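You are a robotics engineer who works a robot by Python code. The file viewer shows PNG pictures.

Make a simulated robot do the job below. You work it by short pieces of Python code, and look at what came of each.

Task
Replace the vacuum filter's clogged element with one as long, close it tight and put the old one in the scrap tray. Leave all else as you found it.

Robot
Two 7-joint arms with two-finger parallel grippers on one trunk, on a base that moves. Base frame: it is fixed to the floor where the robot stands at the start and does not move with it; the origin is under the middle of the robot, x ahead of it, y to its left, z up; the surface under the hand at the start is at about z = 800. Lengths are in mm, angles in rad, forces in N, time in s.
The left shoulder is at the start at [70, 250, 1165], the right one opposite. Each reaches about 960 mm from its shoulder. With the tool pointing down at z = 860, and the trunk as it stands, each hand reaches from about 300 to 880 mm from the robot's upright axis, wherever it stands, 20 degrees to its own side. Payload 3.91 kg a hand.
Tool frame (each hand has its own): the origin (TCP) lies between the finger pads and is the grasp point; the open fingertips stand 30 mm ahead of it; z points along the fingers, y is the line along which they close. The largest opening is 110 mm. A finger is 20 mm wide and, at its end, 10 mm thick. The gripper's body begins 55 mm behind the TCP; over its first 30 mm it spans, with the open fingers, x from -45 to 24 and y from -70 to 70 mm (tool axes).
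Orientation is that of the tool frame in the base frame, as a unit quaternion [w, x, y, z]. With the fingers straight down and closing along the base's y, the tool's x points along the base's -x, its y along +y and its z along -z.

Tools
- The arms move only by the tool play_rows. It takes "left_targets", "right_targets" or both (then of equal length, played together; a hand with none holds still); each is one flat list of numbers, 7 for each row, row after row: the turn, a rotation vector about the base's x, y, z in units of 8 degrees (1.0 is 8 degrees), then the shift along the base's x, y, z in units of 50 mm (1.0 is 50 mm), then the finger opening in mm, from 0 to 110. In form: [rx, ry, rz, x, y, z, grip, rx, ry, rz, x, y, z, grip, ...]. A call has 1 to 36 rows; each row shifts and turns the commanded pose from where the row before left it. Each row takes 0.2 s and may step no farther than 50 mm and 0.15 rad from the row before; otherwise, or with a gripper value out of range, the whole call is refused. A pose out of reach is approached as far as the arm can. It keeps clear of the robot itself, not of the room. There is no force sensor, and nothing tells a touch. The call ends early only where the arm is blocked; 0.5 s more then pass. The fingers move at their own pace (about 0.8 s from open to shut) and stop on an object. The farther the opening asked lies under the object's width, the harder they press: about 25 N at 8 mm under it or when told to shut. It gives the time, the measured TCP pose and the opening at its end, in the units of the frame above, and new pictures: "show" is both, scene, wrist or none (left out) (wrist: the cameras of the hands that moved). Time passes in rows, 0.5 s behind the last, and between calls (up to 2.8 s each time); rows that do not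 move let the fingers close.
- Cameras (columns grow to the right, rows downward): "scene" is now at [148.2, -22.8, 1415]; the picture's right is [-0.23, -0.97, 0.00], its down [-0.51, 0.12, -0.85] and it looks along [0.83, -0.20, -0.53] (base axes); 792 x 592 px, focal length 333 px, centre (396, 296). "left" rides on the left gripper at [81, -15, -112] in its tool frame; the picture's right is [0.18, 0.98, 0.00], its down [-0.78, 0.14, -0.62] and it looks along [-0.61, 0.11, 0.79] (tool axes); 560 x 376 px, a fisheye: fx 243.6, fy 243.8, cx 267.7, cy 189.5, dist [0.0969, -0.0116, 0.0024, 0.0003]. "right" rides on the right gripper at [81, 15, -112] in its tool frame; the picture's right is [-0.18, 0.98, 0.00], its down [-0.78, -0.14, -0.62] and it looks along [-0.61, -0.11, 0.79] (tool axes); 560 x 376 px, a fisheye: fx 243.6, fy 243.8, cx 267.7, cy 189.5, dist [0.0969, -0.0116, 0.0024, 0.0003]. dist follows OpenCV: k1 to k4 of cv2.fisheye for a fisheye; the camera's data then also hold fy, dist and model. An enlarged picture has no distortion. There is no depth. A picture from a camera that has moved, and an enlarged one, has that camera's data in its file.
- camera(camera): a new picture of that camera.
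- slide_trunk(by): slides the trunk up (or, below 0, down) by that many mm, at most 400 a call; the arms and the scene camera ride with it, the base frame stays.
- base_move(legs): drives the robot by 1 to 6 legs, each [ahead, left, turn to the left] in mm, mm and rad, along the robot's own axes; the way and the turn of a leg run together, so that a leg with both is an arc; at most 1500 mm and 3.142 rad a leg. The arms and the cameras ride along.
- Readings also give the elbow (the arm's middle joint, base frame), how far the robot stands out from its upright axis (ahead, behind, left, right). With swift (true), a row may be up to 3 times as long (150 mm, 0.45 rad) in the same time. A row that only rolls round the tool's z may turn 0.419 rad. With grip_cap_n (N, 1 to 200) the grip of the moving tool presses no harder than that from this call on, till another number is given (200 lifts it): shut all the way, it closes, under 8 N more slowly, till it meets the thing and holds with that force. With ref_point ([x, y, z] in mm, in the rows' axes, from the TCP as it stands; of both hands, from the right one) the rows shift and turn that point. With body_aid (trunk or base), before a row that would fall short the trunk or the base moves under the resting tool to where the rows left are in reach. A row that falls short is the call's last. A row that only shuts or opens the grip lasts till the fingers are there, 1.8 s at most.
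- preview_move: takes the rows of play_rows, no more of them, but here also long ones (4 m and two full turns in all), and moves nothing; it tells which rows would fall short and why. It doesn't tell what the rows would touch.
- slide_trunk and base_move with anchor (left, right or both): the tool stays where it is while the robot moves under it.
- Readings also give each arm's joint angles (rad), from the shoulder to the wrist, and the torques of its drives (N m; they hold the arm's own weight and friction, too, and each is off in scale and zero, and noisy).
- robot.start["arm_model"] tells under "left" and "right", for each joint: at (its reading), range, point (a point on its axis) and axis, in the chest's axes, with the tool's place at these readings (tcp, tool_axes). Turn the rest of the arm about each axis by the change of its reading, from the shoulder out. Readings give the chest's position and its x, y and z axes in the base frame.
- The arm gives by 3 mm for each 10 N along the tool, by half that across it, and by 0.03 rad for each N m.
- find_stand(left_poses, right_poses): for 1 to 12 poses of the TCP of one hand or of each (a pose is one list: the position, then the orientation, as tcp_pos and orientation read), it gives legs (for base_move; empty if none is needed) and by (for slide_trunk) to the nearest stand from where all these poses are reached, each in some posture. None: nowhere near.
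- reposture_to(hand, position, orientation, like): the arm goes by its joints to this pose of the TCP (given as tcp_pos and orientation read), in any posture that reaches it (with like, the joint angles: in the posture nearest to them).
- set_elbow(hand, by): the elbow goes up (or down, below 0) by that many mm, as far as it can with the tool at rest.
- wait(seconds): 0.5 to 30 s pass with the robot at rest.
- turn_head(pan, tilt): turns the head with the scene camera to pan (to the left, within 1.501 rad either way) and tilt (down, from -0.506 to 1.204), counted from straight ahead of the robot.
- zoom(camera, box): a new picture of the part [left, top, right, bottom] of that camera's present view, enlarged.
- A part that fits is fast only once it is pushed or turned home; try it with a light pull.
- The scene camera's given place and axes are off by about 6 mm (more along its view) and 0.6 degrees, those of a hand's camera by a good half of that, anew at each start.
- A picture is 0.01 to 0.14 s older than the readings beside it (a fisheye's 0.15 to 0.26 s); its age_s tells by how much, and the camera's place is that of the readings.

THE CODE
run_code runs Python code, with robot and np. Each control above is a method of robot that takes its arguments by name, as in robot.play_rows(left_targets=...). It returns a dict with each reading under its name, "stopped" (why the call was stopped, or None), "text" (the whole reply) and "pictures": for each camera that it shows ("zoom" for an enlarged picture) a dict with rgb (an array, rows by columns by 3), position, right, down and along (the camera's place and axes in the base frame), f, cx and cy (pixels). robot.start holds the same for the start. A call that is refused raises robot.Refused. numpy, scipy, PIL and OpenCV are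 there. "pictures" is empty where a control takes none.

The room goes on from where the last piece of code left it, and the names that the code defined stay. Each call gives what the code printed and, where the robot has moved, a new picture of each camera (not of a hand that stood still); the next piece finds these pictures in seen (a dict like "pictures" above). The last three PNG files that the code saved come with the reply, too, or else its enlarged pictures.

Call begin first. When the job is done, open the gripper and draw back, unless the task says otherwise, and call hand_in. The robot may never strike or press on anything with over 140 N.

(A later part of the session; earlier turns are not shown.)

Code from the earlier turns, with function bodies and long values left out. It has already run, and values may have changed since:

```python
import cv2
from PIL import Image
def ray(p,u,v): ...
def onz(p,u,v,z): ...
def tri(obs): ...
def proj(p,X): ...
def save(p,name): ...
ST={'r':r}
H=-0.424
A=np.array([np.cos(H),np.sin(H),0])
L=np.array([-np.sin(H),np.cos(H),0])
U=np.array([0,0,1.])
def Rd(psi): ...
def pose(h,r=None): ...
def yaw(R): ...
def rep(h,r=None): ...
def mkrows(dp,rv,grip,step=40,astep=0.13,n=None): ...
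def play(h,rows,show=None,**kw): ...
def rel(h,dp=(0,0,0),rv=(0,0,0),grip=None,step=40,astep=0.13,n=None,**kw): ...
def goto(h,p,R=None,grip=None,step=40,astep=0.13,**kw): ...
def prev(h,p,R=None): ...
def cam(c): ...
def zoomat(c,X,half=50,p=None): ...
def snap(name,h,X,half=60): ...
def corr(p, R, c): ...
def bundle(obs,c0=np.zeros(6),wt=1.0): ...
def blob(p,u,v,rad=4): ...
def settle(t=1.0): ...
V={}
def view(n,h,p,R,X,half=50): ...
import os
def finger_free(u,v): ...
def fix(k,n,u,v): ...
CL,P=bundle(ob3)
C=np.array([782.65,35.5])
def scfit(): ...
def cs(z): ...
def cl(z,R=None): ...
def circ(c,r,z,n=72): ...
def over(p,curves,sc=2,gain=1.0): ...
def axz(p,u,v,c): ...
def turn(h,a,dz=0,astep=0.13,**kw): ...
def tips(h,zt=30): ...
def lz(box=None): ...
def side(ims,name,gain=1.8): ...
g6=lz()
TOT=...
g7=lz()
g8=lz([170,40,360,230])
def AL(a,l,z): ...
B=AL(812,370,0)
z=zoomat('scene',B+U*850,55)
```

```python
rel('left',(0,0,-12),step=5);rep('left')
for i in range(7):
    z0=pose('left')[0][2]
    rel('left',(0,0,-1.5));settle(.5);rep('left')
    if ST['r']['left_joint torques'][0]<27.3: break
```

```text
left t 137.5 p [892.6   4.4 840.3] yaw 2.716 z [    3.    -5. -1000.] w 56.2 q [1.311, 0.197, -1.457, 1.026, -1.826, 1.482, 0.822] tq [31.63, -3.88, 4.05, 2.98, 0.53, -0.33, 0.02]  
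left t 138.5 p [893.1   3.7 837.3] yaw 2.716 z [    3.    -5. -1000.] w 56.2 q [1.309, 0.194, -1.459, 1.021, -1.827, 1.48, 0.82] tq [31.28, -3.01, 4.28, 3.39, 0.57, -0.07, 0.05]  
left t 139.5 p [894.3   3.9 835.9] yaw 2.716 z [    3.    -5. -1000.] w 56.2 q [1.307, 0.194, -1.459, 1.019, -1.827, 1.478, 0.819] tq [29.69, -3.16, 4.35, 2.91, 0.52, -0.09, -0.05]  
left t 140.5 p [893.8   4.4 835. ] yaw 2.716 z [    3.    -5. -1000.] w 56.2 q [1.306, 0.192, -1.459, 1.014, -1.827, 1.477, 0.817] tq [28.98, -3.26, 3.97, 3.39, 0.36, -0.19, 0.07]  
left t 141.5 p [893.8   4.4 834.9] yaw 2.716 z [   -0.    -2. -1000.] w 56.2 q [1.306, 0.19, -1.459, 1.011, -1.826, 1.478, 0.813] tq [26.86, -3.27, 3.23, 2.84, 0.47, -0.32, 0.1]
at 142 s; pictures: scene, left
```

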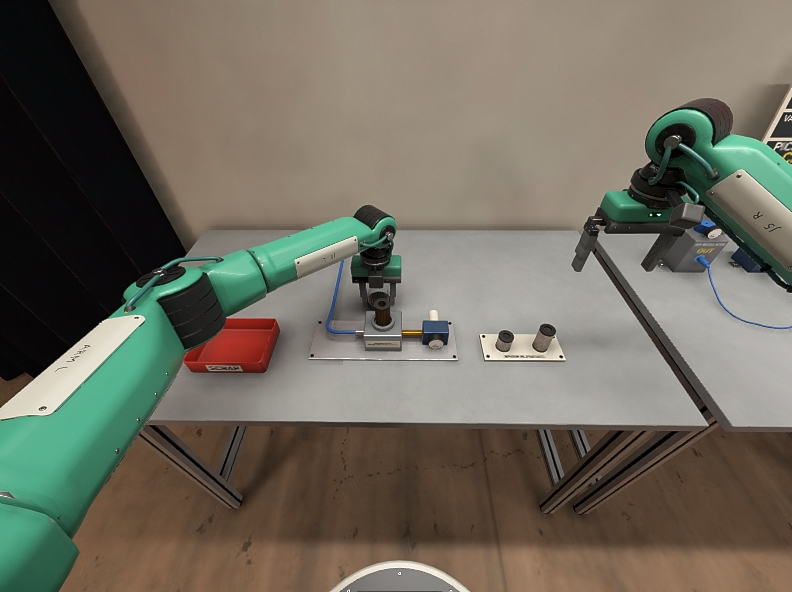

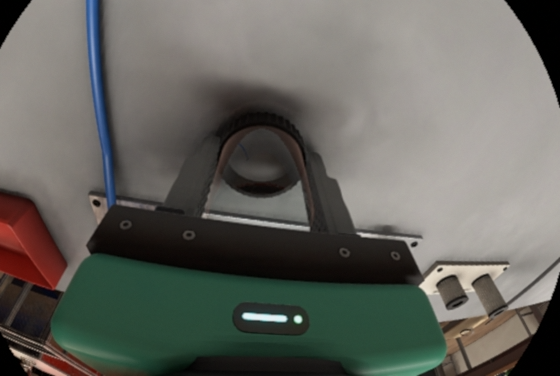

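```python
BP=pose('left');gB=lz()
rel('left',(0,0,1.2));rel('left',grip=82);settle(.5);rep('left');gB2=lz()
rel('left',(0,0,150),step=25);rep('left')
goto('left',[783,36,990],Rd(H),step=25);settle(1);rep('left')
side([gB,gB2],'m.png')
snap('e0','left',[*C,890],60)
z=zoomat('scene',[*C,890],45);save(z,'a.png')
```

```text
left t 142.9 p [894.    4.4 834.9] yaw 2.716 z [    0.    -0. -1000.] w 82.2 q [1.306, 0.19, -1.459, 1.011, -1.826, 1.478, 0.813] tq [29.91, -3.06, 4.86, 3.78, 0.67, -0.21, 0.11]  
left t 144.7 p [893.2   4.4 984.5] yaw 2.716 z [    0.    -0. -1000.] w 82.2 q [1.491, 0.218, -1.384, 1.1, -1.723, 1.681, 0.86] tq [30.14, -1.98, 4.63, 1.49, 0.73, -0.12, -0.03]  
left t 151.1 p [783.2  36.1 990.6] yaw -0.429 z [   -3.     5. -1000.] w 82.2 q [1.515, 0.353, -1.457, 1.553, -1.625, 1.667, -1.955] tq [27.13, -3.07, 5.42, 1.41, 0.73, -0.13, 0.12]
at 151 s; pictures: scene, left, m.png, e0.png, a.png
```

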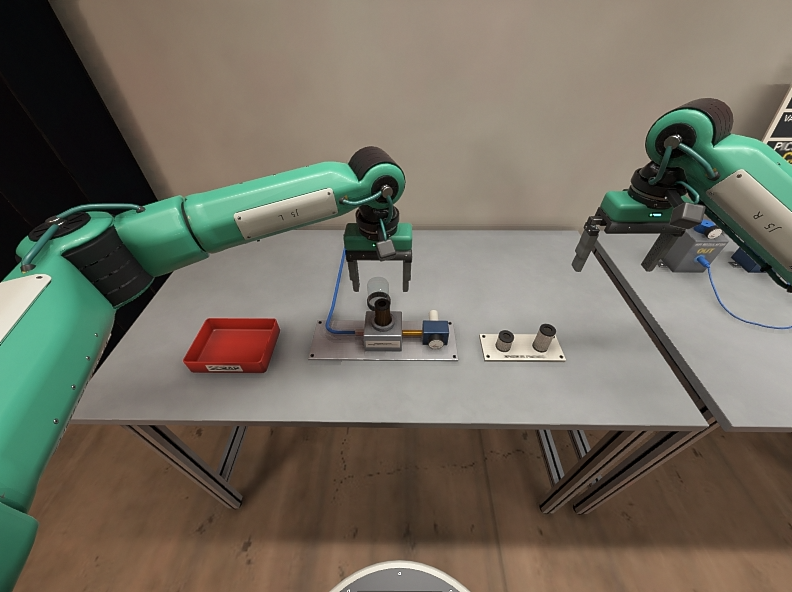

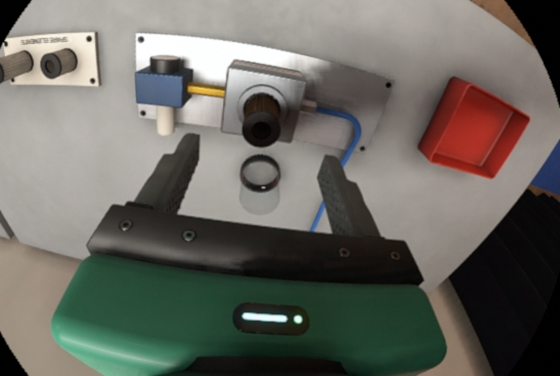

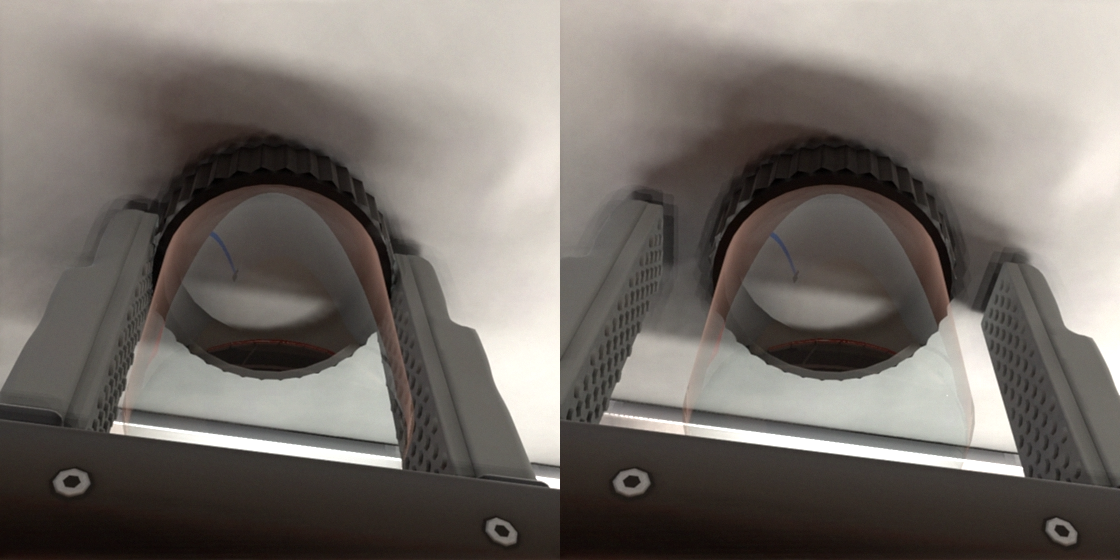

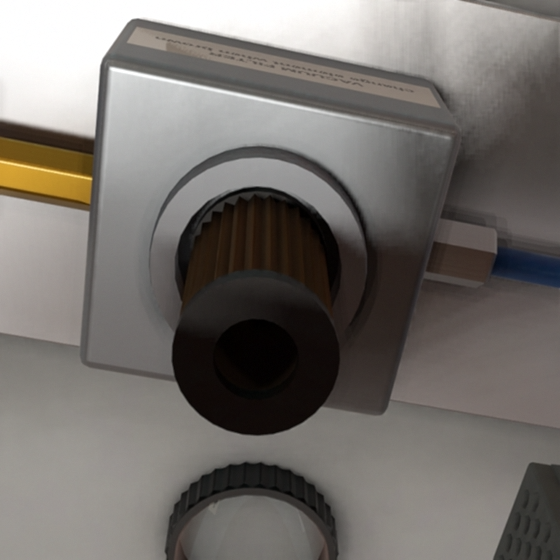

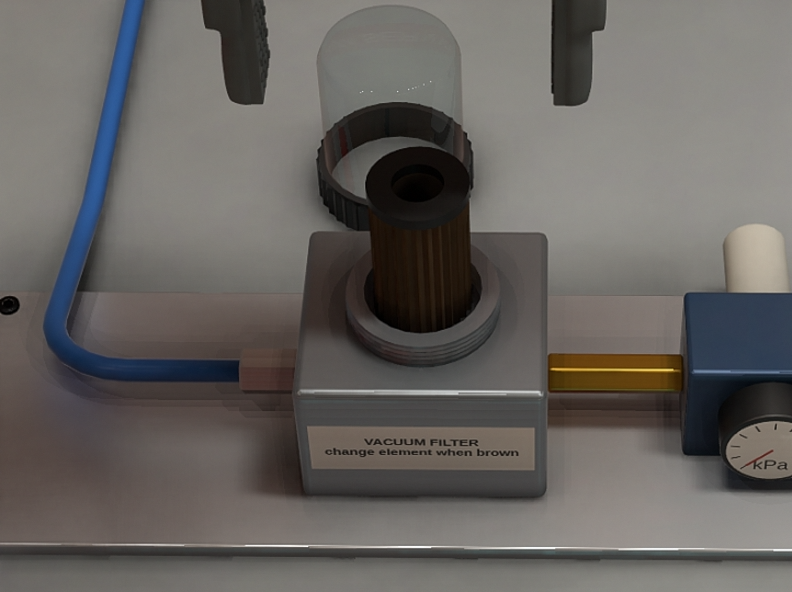

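```python
goto('left',[782.9,36,935],Rd(H),grip=60,step=20);settle(.5);rep('left')
goto('left',[782.9,36,915],Rd(H),grip=60,step=10);settle(.5);rep('left')
rel('left',grip=40);rel('left',grip=0,grip_cap_n=16);settle(.7);rep('left');h0=lz();EP=pose('left')
for i in range(4):
    rel('left',(0,0,3),n=2);rep('left')
settle(.5);h1=lz();side([h0,h1],'m.png')
z=zoomat('scene',[*C,890],45);save(z,'a.png')
```

```text
left t 152.5 p [783.2  36.2 933.9] yaw -0.421 z [    3.     5. -1000.] w 60.6 q [1.445, 0.356, -1.503, 1.552, -1.695, 1.595, -1.95] tq [27.57, -1.75, 6.26, 2.01, 0.57, -0.19, 0.1]  
left t 153.8 p [783.7  35.9 914.1] yaw -0.421 z [    0.     0. -1000.] w 60.6 q [1.421, 0.356, -1.515, 1.545, -1.714, 1.566, -1.955] tq [27.46, -2.19, 6.1, 2.29, 0.73, -0.17, 0.14]  
left t 155.8 p [782.8  35.6 915.4] yaw -0.429 z [   -7.    -3. -1000.] w 31.5 q [1.419, 0.354, -1.513, 1.543, -1.71, 1.564, -1.965] tq [27.25, -3.55, 5.9, 2.01, 0.65, -0.13, 0.04]  
left t 156.5 p [784.2  36.1 918.1] yaw -0.429 z [   -7.    -3. -1000.] w 31.5 q [1.422, 0.356, -1.511, 1.543, -1.707, 1.567, -1.965] tq [27.18, -1.96, 4.7, 2.48, 0.83, -0.07, 0.08]  
left t 157.1 p [784.3  34.6 920. ] yaw -0.429 z [   -7.    -3. -1000.] w 31.5 q [1.426, 0.356, -1.51, 1.545, -1.703, 1.571, -1.965] tq [27.98, -3.11, 5.63, 2.54, 0.72, -0.05, 0.13]  
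left t 157.8 p [783.4  36.5 923.8] yaw -0.429 z [   -7.    -3. -1000.] w 31.5 q [1.429, 0.358, -1.506, 1.55, -1.7, 1.576, -1.963] tq [27.6, -1.97, 5.83, 2.39, 0.73, -0.15, 0.23]  
left t 158.5 p [782.9  36.9 926.3] yaw -0.427 z [   -5.    -3. -1000.] w 31.5 q [1.435, 0.358, -1.504, 1.55, -1.696, 1.58, -1.962] tq [27.98, -2.47, 5.74, 1.51, 0.76, -0.08, 0.11]
at 159 s; pictures: scene, left, m.png, a.png
```

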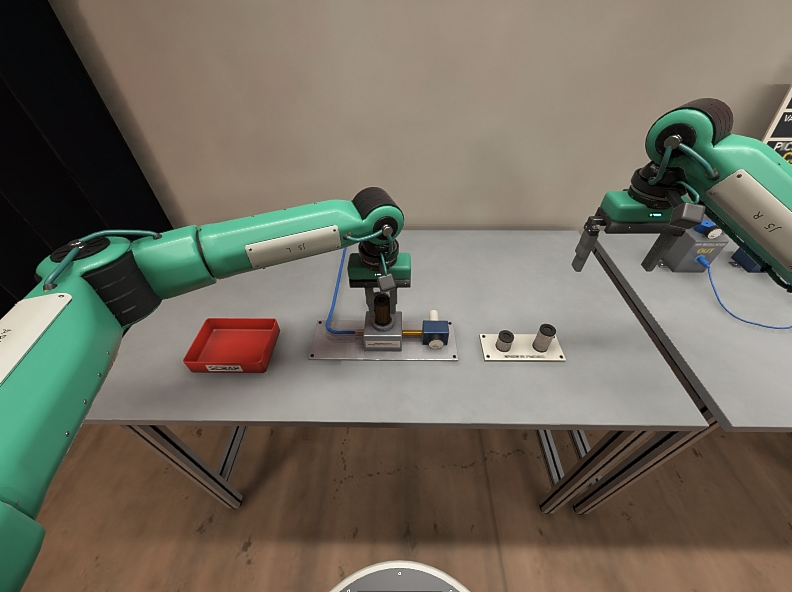

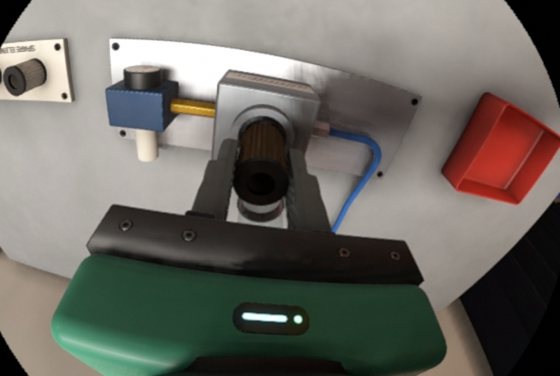

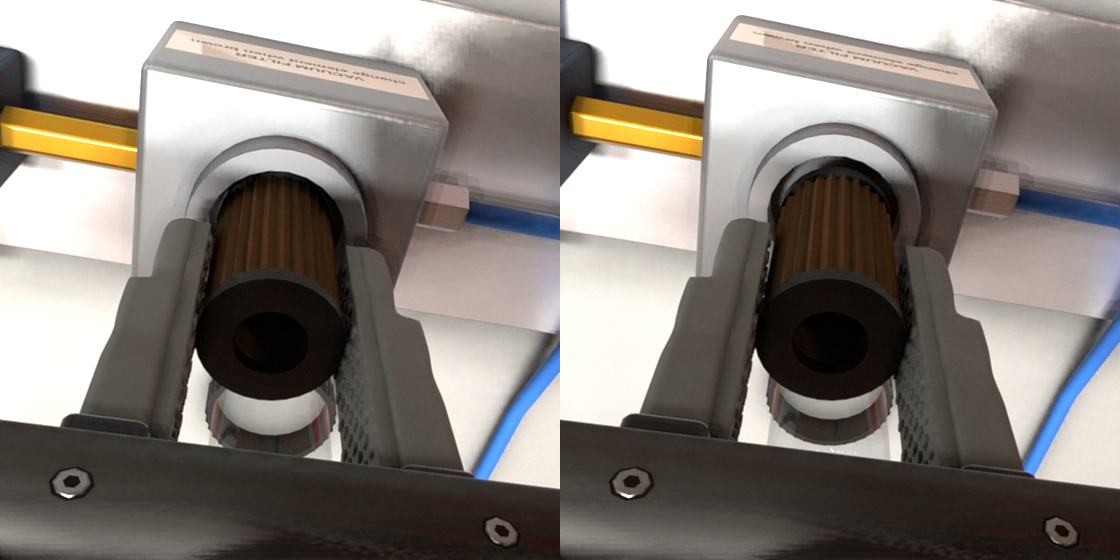

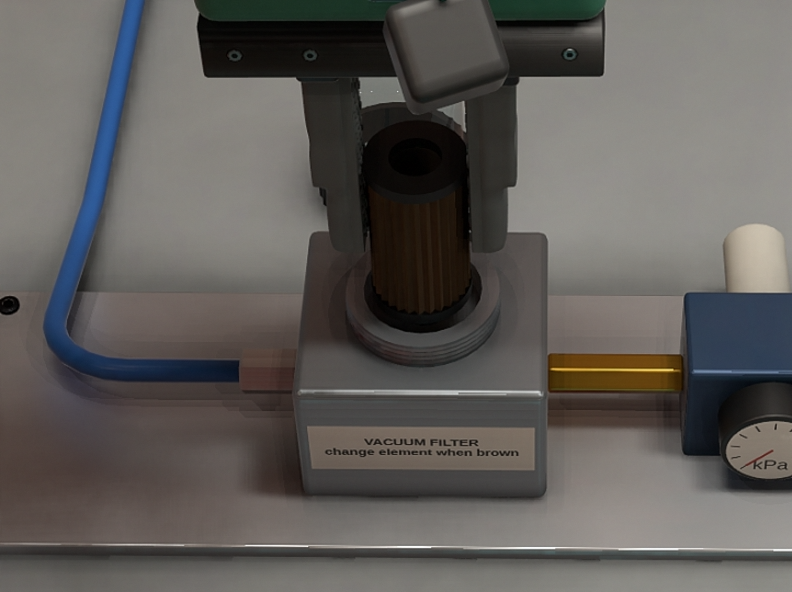

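```python
rel('left',(0,0,25),step=5);rel('left',(0,0,40),step=15);settle(1);rep('left')
z=zoomat('scene',[*C,915],50);p=pose('left')[0];dz=p[2]-EP[0][2]
cur=[circ(p,16,919.4+dz),circ(p,16,919.4+dz-58),circ(C,24,870),circ(C,18,870)]
Image.fromarray(over(cs(z),cur,gain=1.8)).save('a.png')
z6=robot.zoom(camera='scene',box=[470,305,580,387])['pictures']['zoom']
SL=np.array([625.5,-265.5]);SS=np.array([657.5,-192.5])
cur=[circ(SL,16,808),circ(SL,16,866),circ(SS,16,808),circ(SS,16,846)]
Image.fromarray(over(cs(z6),cur,gain=1.4)).save('b.png')
```

```text
left t 162.5 p [784.1  36.5 991.5] yaw -0.431 z [   -7.    -3. -1000.] w 31.5 q [1.517, 0.356, -1.452, 1.557, -1.62, 1.663, -1.955] tq [27.37, -2.64, 6.1, 1.19, 0.64, -0.17, 0.13]
at 162 s; pictures: scene, left, a.png, b.png
```

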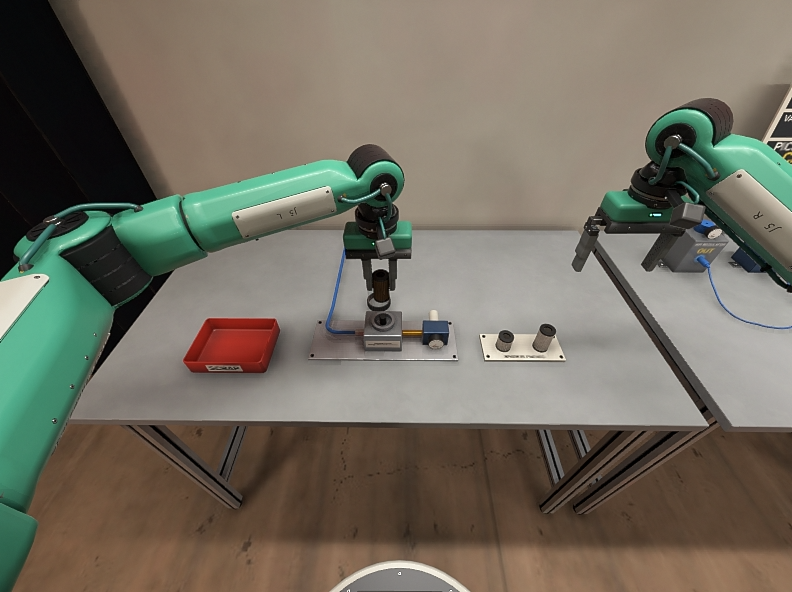

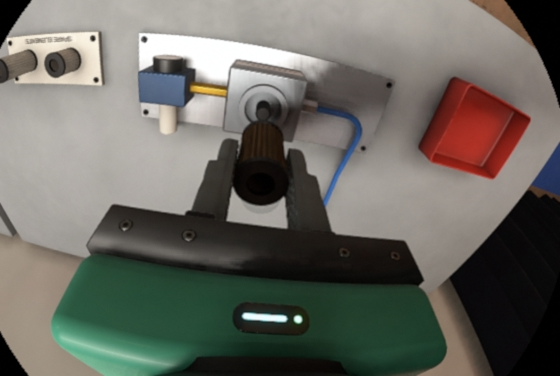

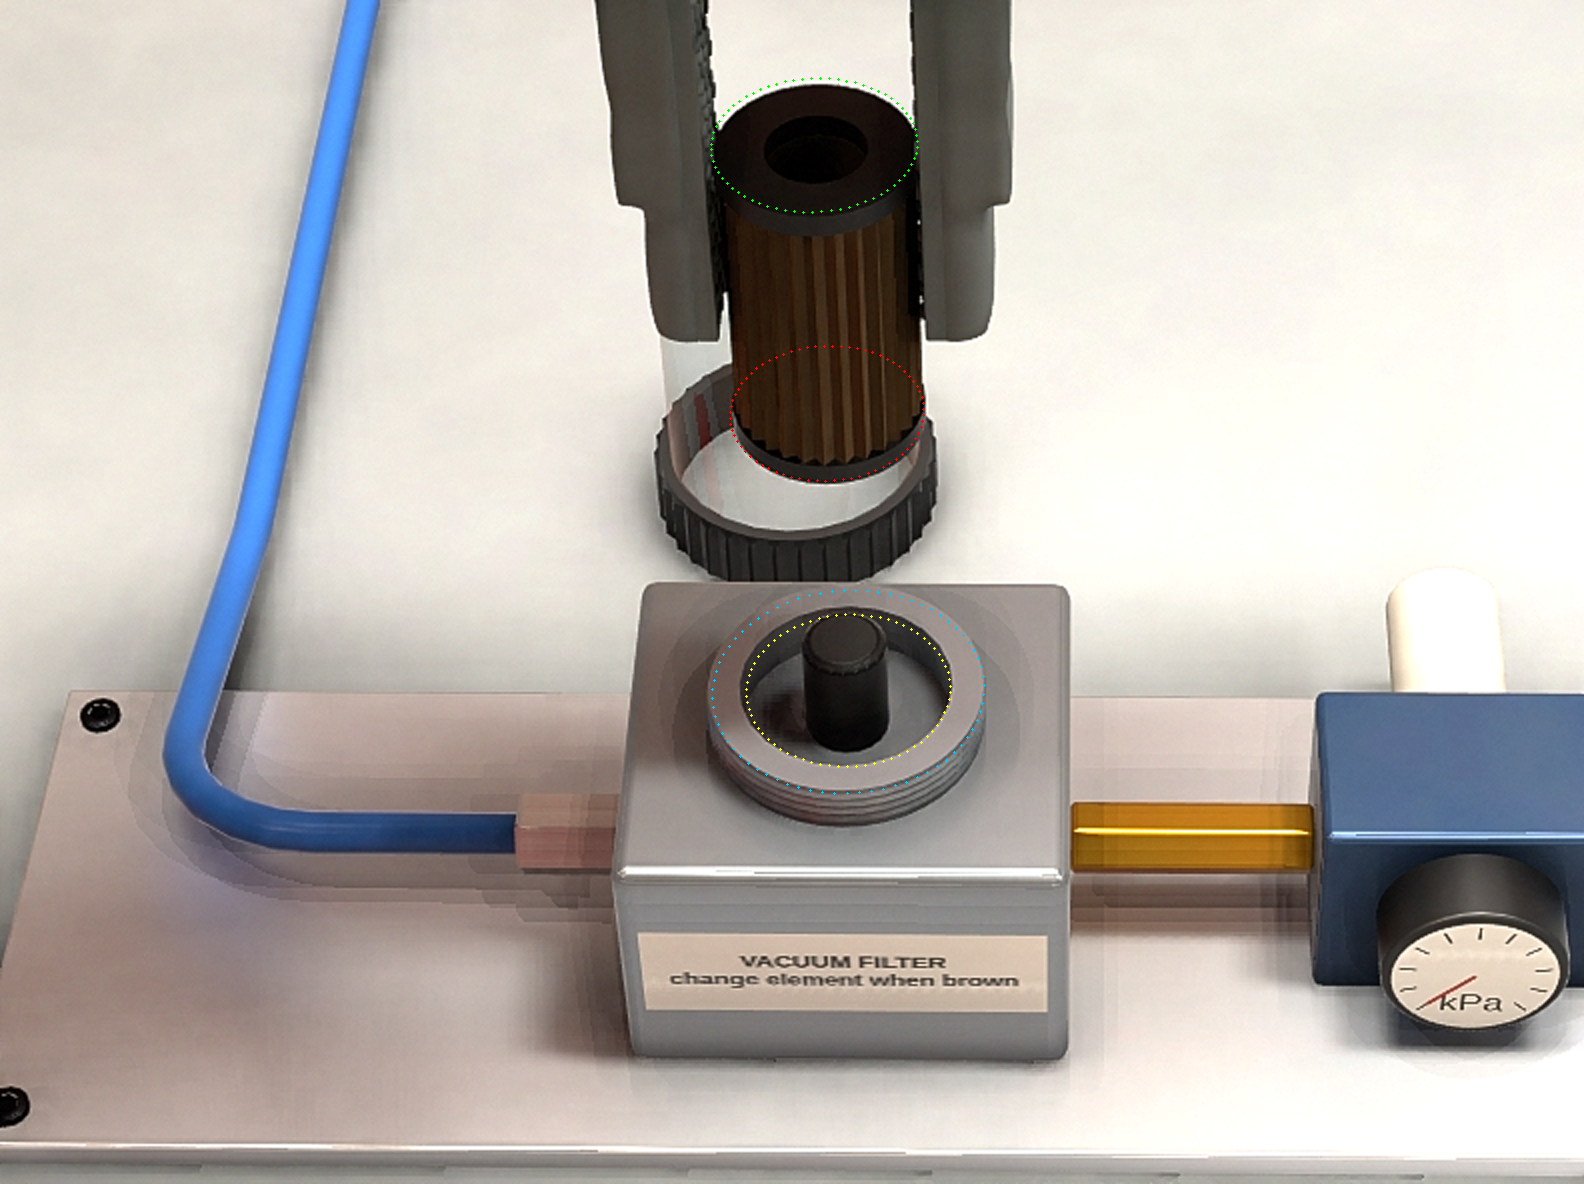

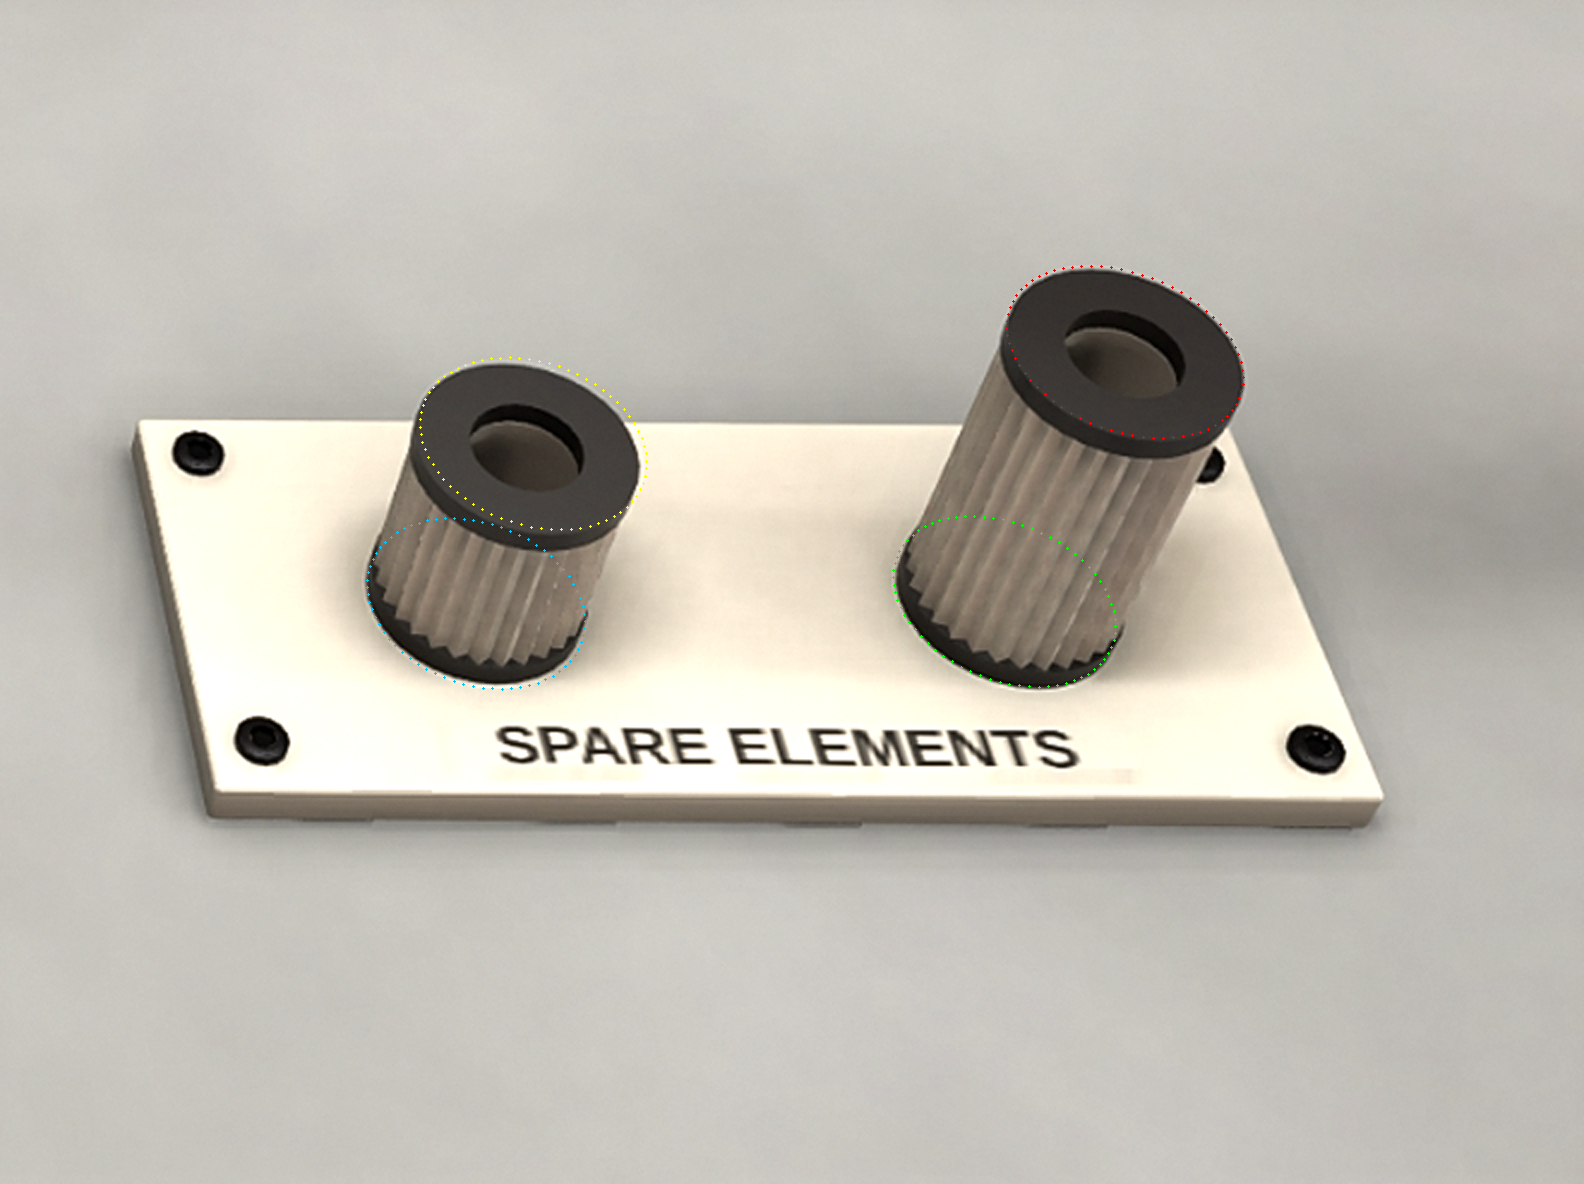

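```python
sc=cs(cam('scene'));lf=cl(cam('left'))
T=[]
for a,b in [((183,360),(529,119)),((268,359),(455,77)),((279,318),(425,152)),((206,318),(495,177))]:
    X,e=tri([(sc,*a),(lf,*b)]);print(X,X@A,X@L,e);T.append(X)
T=np.mean(T,0);print(T)
goto('left',[T[0],T[1],990],Rd(H),step=30);settle(.5);rep('left')
goto('left',[T[0],T[1],885],Rd(H),step=20);settle(1);rep('left')
z=zoomat('scene',[T[0],T[1],840],60);save(z,'a.png')
```

```text
[870.64 430.63 839.08] 616.374978205479 750.6874962015967 [1.56, 1.56]
[798.22 272.15 840.99] 615.5731352829225 576.4483930655906 [5.67, 5.67]
[895.21 233.86 845.89] 719.7246235537893 581.4537326930125 [5.53, 5.53]
[968.81 384.19 843.22] 724.9686502842312 748.7451837151277 [1.72, 1.72]
[883.22 330.21 842.29]
left t 165.7 p [884.4 331.5 991.7] yaw -0.421 z [    3.    -5. -1000.] w 31.5 q [1.468, 1.026, -1.389, 1.789, -1.607, 1.665, -2.386] tq [19.62, -2.11, 5.96, 0.25, 0.72, -0.16, 0.21]  
left t 169.1 p [880.3 328.2 884.6] yaw -0.423 z [    2.    -0. -1000.] w 31.5 q [1.314, 1.011, -1.47, 1.765, -1.73, 1.478, -2.388] tq [21.42, 2.01, 5.82, 2.78, 0.66, -0.13, 0.06]
at 169 s; pictures: scene, left, a.png
```

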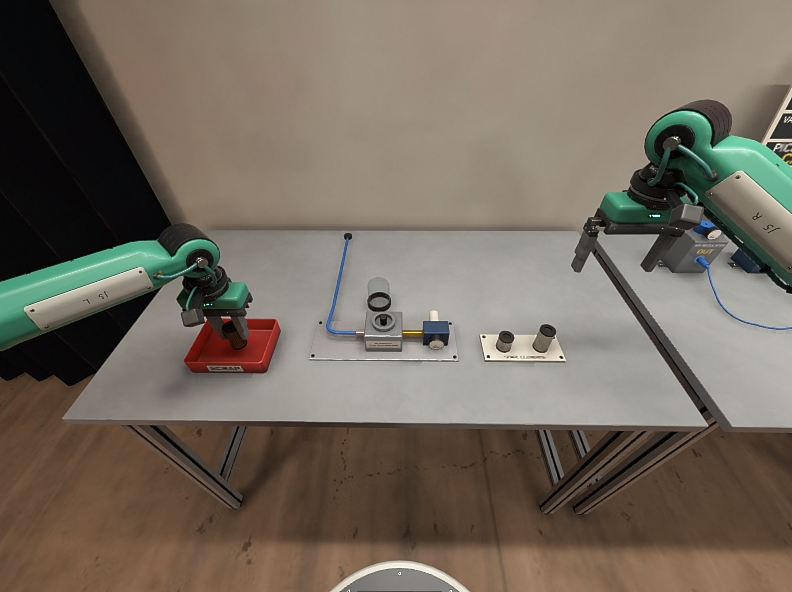

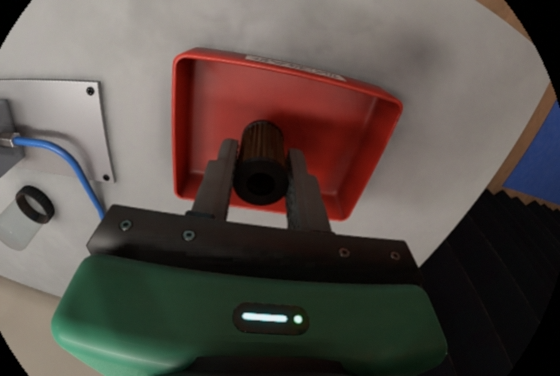

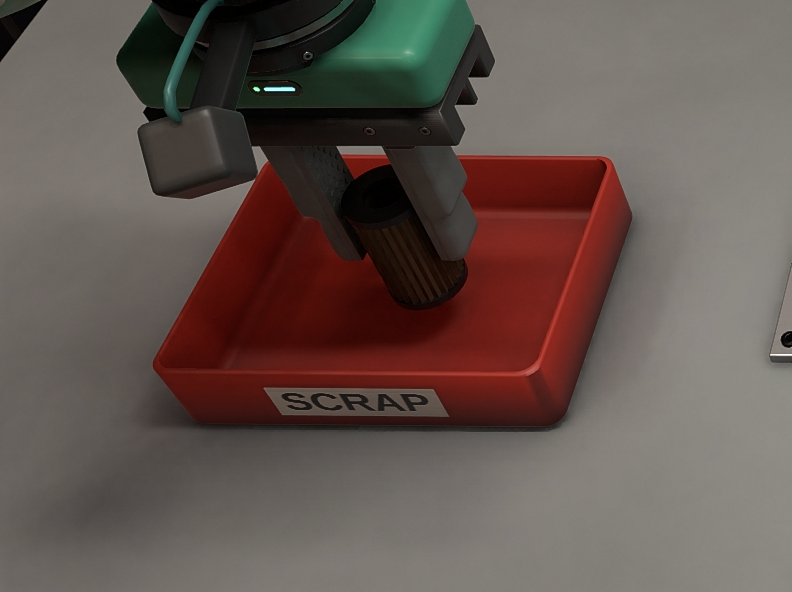

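```python
print(ST['r']['left_elbow'])
rel('left',(0,0,-20),step=7);settle(.5);rep('left')
zs=[pose('left')[0][2]]
for i in range(8):
    rel('left',(0,0,-1.5));settle(.5);rep('left');zs.append(pose('left')[0][2])
    if len(zs)>2 and zs[-3]-zs[-1]<0.9: break
z=zoomat('scene',[T[0],T[1],840],60);save(z,'a.png')
```

```text
[714.3, 663.4, 1110.9]
left t 170.6 p [881.1 328.3 863.9] yaw -0.423 z [    2.    -0. -1000.] w 31.5 q [1.285, 1.004, -1.48, 1.751, -1.752, 1.445, -2.391] tq [21.15, 1.67, 5.67, 1.81, 0.68, -0.14, 0.13]  
left t 171.5 p [880.2 329.1 863.5] yaw -0.421 z [    2.    -0. -1000.] w 31.5 q [1.283, 1.002, -1.48, 1.751, -1.754, 1.443, -2.391] tq [21.12, 1.47, 5.53, 2.27, 0.66, -0.17, 0.17]  
left t 172.5 p [880.  328.6 859.8] yaw -0.423 z [    2.    -0. -1000.] w 31.5 q [1.279, 1.002, -1.482, 1.749, -1.756, 1.44, -2.391] tq [20.0, 2.86, 5.42, 2.04, 0.7, -0.09, 0.21]  
left t 173.4 p [880.8 329.1 860.3] yaw -0.423 z [    2.    -0. -1000.] w 31.5 q [1.278, 1.002, -1.482, 1.749, -1.758, 1.438, -2.391] tq [20.39, 1.51, 5.24, 2.46, 0.65, -0.11, 0.17]  
left t 174.3 p [880.3 329.  858.9] yaw -0.423 z [    2.    -0. -1000.] w 31.5 q [1.278, 0.998, -1.482, 1.742, -1.758, 1.436, -2.393] tq [18.19, 2.43, 5.55, 2.77, 0.7, -0.18, 0.18]
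at 174 s; pictures: scene, left, a.png
```

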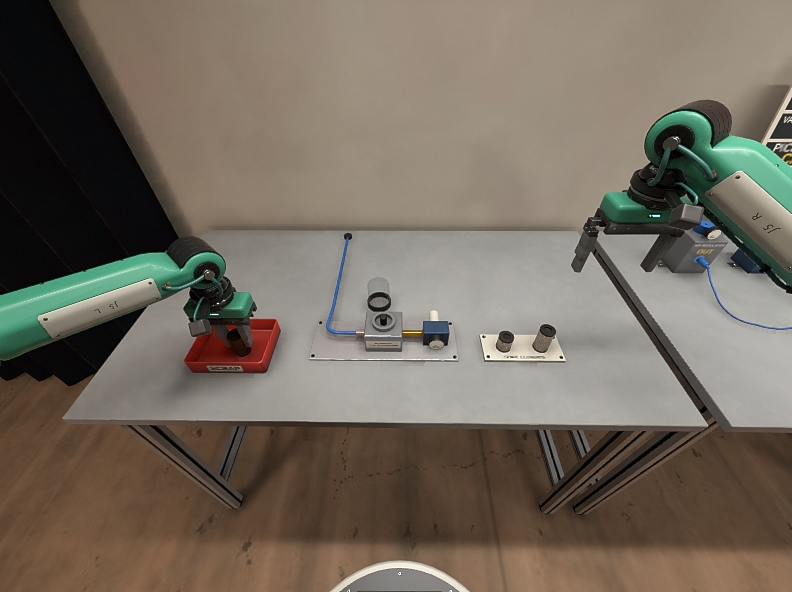

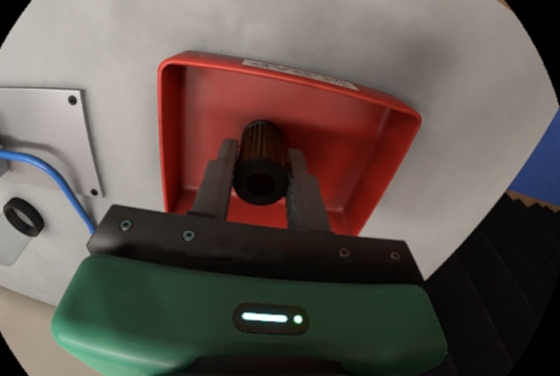

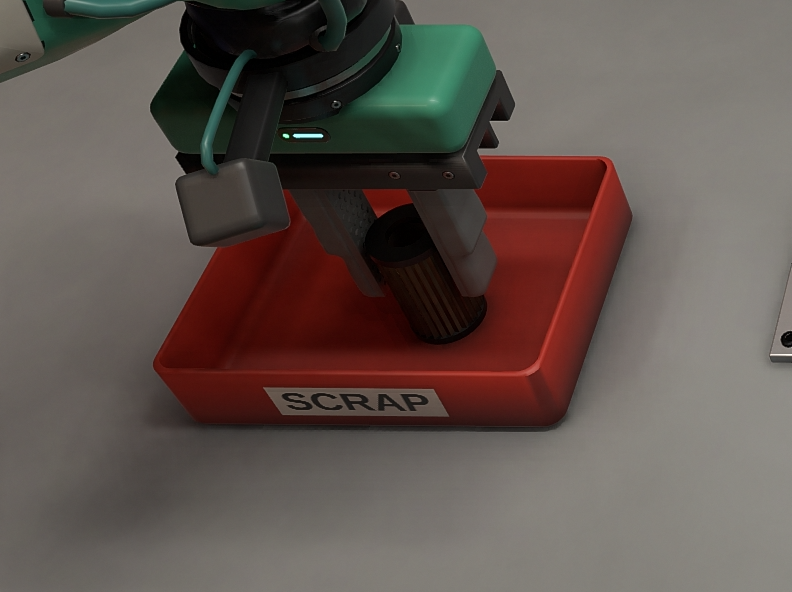

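```python
rel('left',(0,0,0.8));rel('left',grip=60);settle(.5);rep('left')
rel('left',(0,0,150),step=25);rep('left')
X=np.array([*SL,866.])
view('r0','right',np.array([*SL,1030])-A*50,Rd(H),X)
view('r1','right',[*SL,965],Rd(H),X)
view('r2','right',[*SL,965],Rd(H-np.pi/2),X)
view('r3','right',[*SL,965],Rd(H-np.pi+0.01),X)
view('r4','right',np.array([*SL,1030])+L*100,Rd(H-np.pi+0.01),X)
view('r5','right',np.array([*SL,1030])+L*100,Rd(H-0.02),X)
Image.fromarray(np.vstack([np.hstack([V['r%d'%(3*j+i)]['z']['rgb'] for i in range(3)]) for j in range(2)]).astype(np.uint8)).save('m.png')
for i in range(6): os.remove('r%d.png'%i)
ims=[]
for i in range(6):
    f=V['r%d'%i]['full'];im=cv2.resize(np.asarray(f['rgb']).astype(np.uint8),None,fx=1.5,fy=1.5)
    for k,Xk in P.items():
        if k=='top':continue
        u,v=proj(f,Xk)[0];cv2.circle(im,(int(u*1.5),int(v*1.5)),8,(0,255,0),1);cv2.putText(im,k,(int(u*1.5)+8,int(v*1.5)),0,.4,(255,0,0))
    ims.append(im[:340])
Image.fromarray(np.vstack([np.hstack(ims[i:i+2]) for i in(0,2,4)])).save('n.png')
```

```text
left t 175.9 p [880.1 329.  859. ] yaw -0.423 z [    0.     0. -1000.] w 59.6 q [1.278, 0.998, -1.482, 1.744, -1.756, 1.438, -2.393] tq [20.75, 1.22, 5.77, 2.96, 0.76, -0.11, 0.04]  
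left t 177.5 p [ 881.1  329.1 1008.1] yaw -0.423 z [    2.    -0. -1000.] w 59.6 q [1.504, 1.021, -1.393, 1.791, -1.58, 1.691, -2.377] tq [20.53, -2.34, 5.85, 0.65, 0.56, -0.18, 0.17]  
right t 180.2 p [ 579.8 -243.7 1030.5] yaw -0.421 z [    0.     0. -1000.] w 110.0 q [1.363, 0.997, -1.155, 1.934, -1.593, 1.834, -2.232] tq [21.49, 1.82, 8.1, -0.21, 0.19, -0.04, 0.02]  
right t 182.4 p [ 625.9 -265.7  964.5] yaw -0.427 z [   -6.     1. -1000.] w 110.0 q [1.292, 0.925, -1.223, 1.77, -1.71, 1.723, -2.327] tq [23.2, 2.29, 8.23, 1.03, 0.1, 0.01, 0.02]  
right t 186.4 p [ 625.5 -264.8  965.7] yaw -1.996 z [    0.    -4. -1000.] w 110.0 q [1.237, 0.913, -1.148, 1.775, -1.745, 1.759, -0.764] tq [23.4, 3.15, 7.97, 1.2, 0.15, -0.08, 0.05]  
right t 190.3 p [ 624.4 -268.   963.7] yaw 2.729 z [    2.    -0. -1000.] w 110.0 q [1.187, 0.901, -1.082, 1.775, -1.773, 1.789, 0.784] tq [23.65, 4.25, 8.01, 0.81, 0.09, -0.09, 0.04]  
right t 192.7 p [ 667.1 -174.3 1030.6] yaw 2.729 z [    2.    -2. -1000.] w 110.0 q [1.459, 0.731, -1.276, 1.768, -1.616, 1.799, 1.011] tq [25.35, 0.46, 8.06, -0.39, 0.07, -0.03, 0.06]  
right t 198.8 p [ 667.6 -173.9 1030.1] yaw -0.450 z [    3.    -5. -1000.] w 110.0 q [1.477, 0.733, -1.304, 1.768, -1.607, 1.782, -2.091] tq [25.47, 0.28, 8.66, -0.67, 0.17, -0.04, -0.02]
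at 199 s; pictures: scene, right, left, m.png, n.png
```

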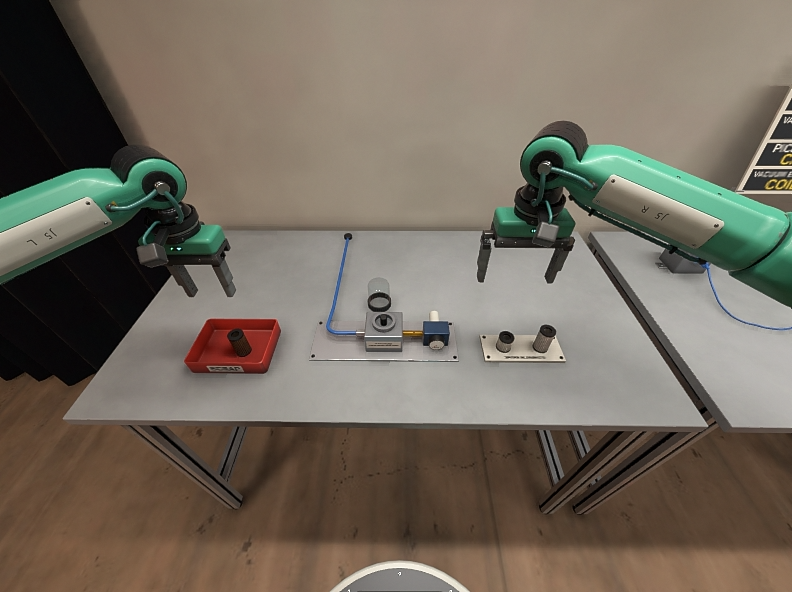

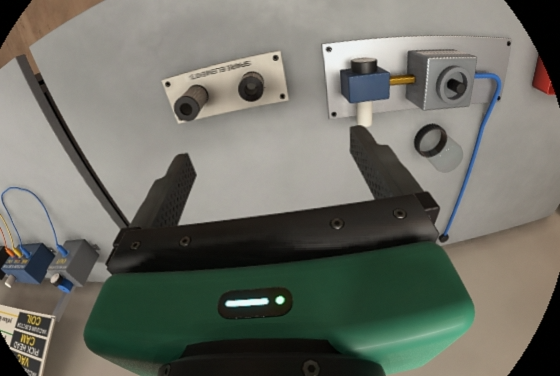

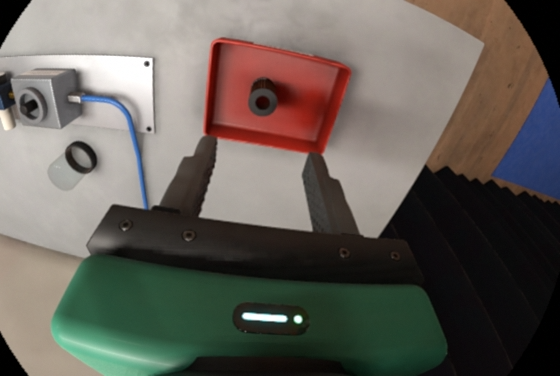

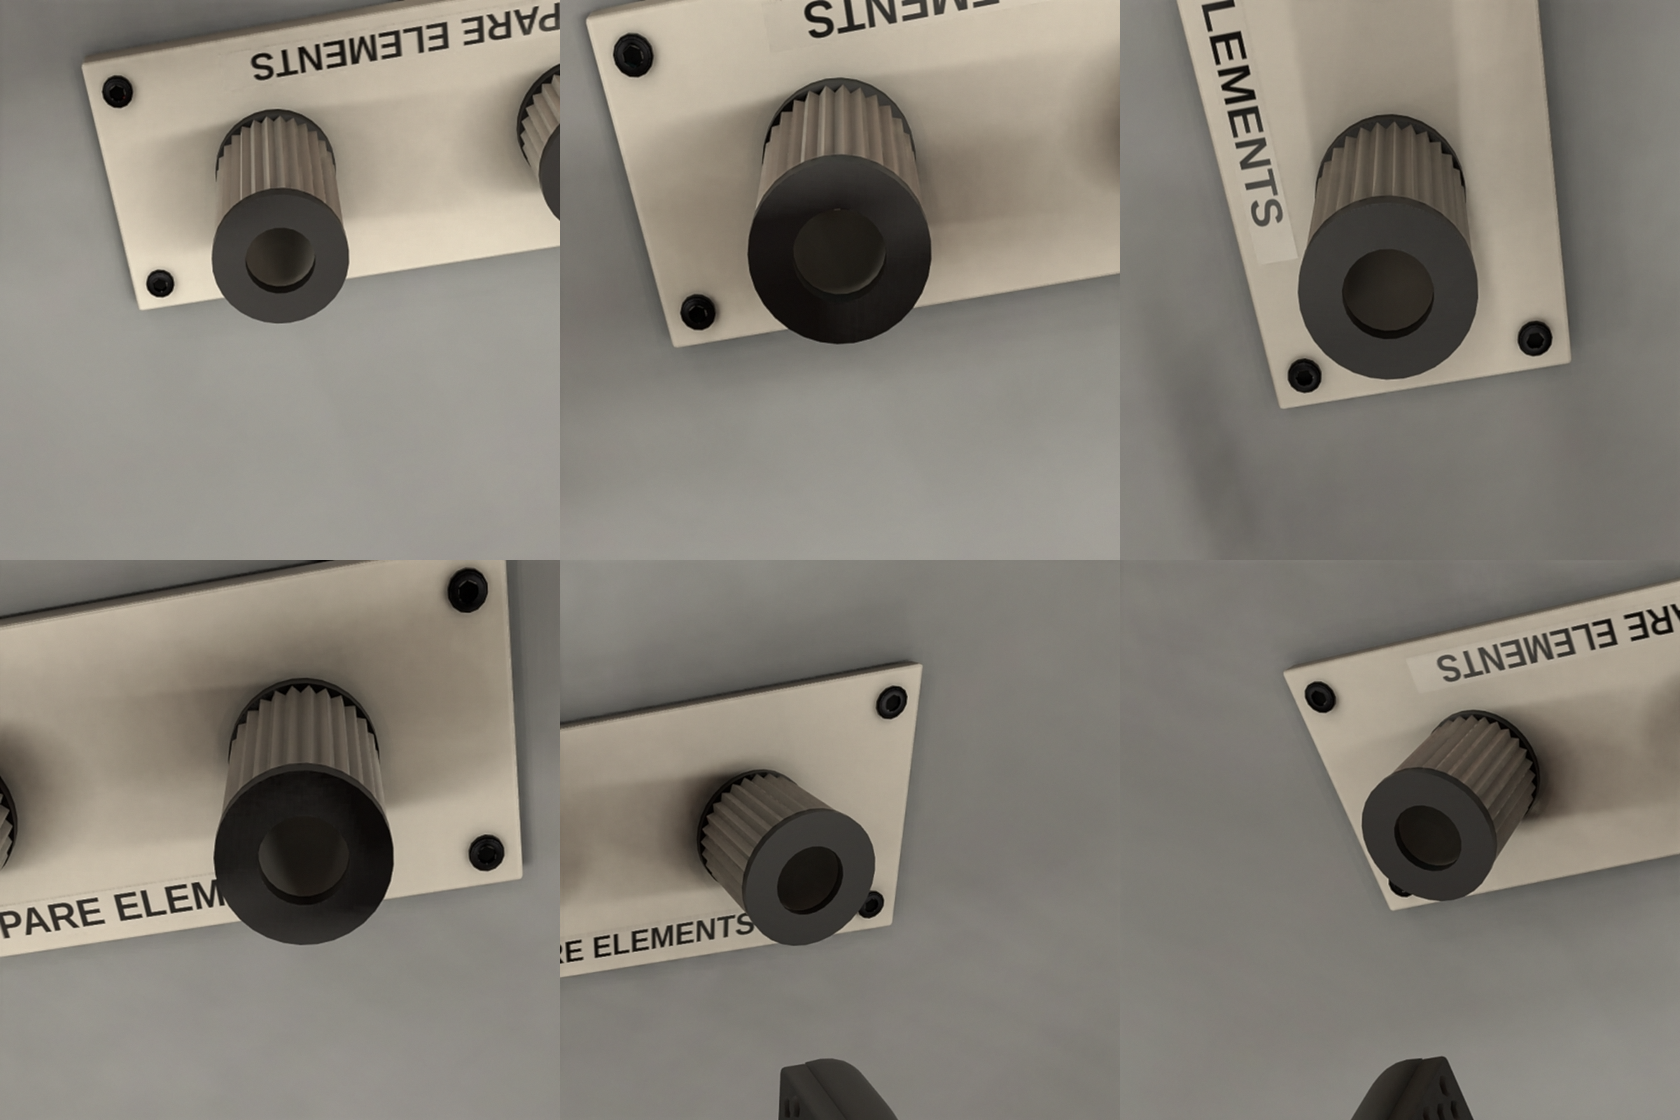

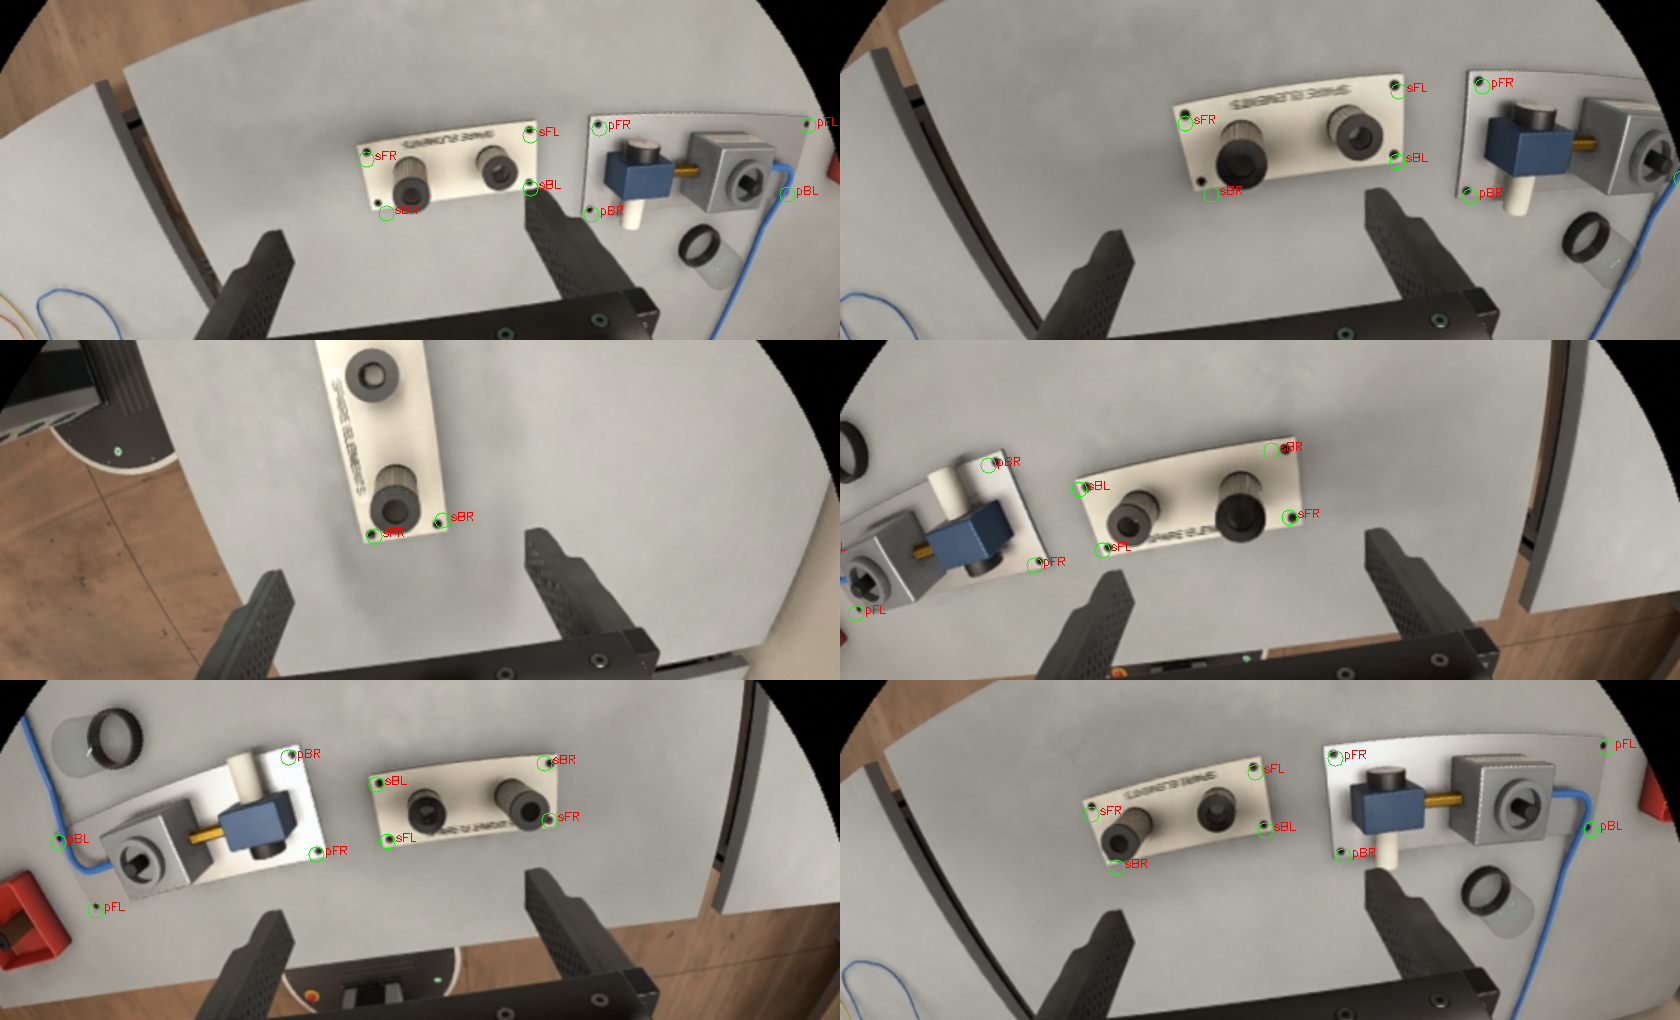

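```python
ob4={'ltop':{'r0':(280.5,260),'r1':(839.5-560,255),'r2':(1388-1120,293),'r3':(303.5,860-560),'r4':(810-560,880-560),'r5':(1428-1120,838-560)},
'sFR':{'r0':(117,92),'r1':(633-560,55),'r2':(1304-1120,376),'r3':(486,853-560),'r5':(1320-1120,697-560)},
'sBR':{'r0':(160,284),'r1':(698-560,312),'r2':(1535-1120,338),'r3':(467,590-560),'r4':(891-560,702-560)}}
raw={'r0':dict(sFL=(529,131),sBL=(529,183),pFR=(598,125),pBR=(589,210)),
'r1':dict(sFL=(1394-840,85),sBL=(1394-840,155),pFR=(1478-840,81),pBR=(1466-840,191)),
'r3':dict(sBL=(1086-840,487-340),sFL=(1108-840,548-340),pBR=(995-840,462-340),pFR=(1039-840,561-340)),
'r4':dict(sBL=(379,783-680),sFL=(389,839-680),pBR=(291,755-680),pFR=(318,851-680),pFL=(96,906-680),pBL=(59,838-680)),
'r5':dict(sFL=(1253-840,767-680),sBL=(1263-840,825-680),pFR=(1332-840,755-680),pBR=(1340-840,852-680),pFL=(1603-840,745-680))}
for n,o in raw.items():
    for k,(u,v) in o.items():
        b=blob(V[n]['full'],u/1.5,v/1.5,3);ob4.setdefault(k,{})[n]=(b[0]+.5,b[1]+.5,1)
ob4.pop('pBL')
CR,PR=bundle(ob4)
for k in PR:
    if k in P: print(k,PR[k]-P[k])
def cr(z,R=None): return corr(z,R or pose('right')[1],CR)
```

```text
cam [-0.81 -1.84  0.33] [-0.1  -0.18  0.1 ] rms 0.35590863827495905
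ltop [ 621.22 -264.67  861.01]
sFR [ 581.02 -286.65  805.22]
sBR [ 630.17 -309.5   804.86]
sFL [ 646.54 -147.16  803.83]
sBL [ 695.23 -170.16  803.3 ]
pFR [676.38 -83.05 802.23]
pBR [ 761.39 -122.93  802.1 ]
pFL [804.95 192.33 802.22]
sFR [-4.33  1.13 -3.95]
sBR [ -8.48  -6.28 -13.03]
sFL [-2.35 -0.2  -6.59]
sBL [-2.35 -0.73 -7.07]
pFR [-1.4  -0.33 -6.12]
pBR [-1.41 -1.4  -6.18]
pFL [ 1.91 -0.11 -5.77]
at 199 s; pictures: none, as the robot has not moved
```

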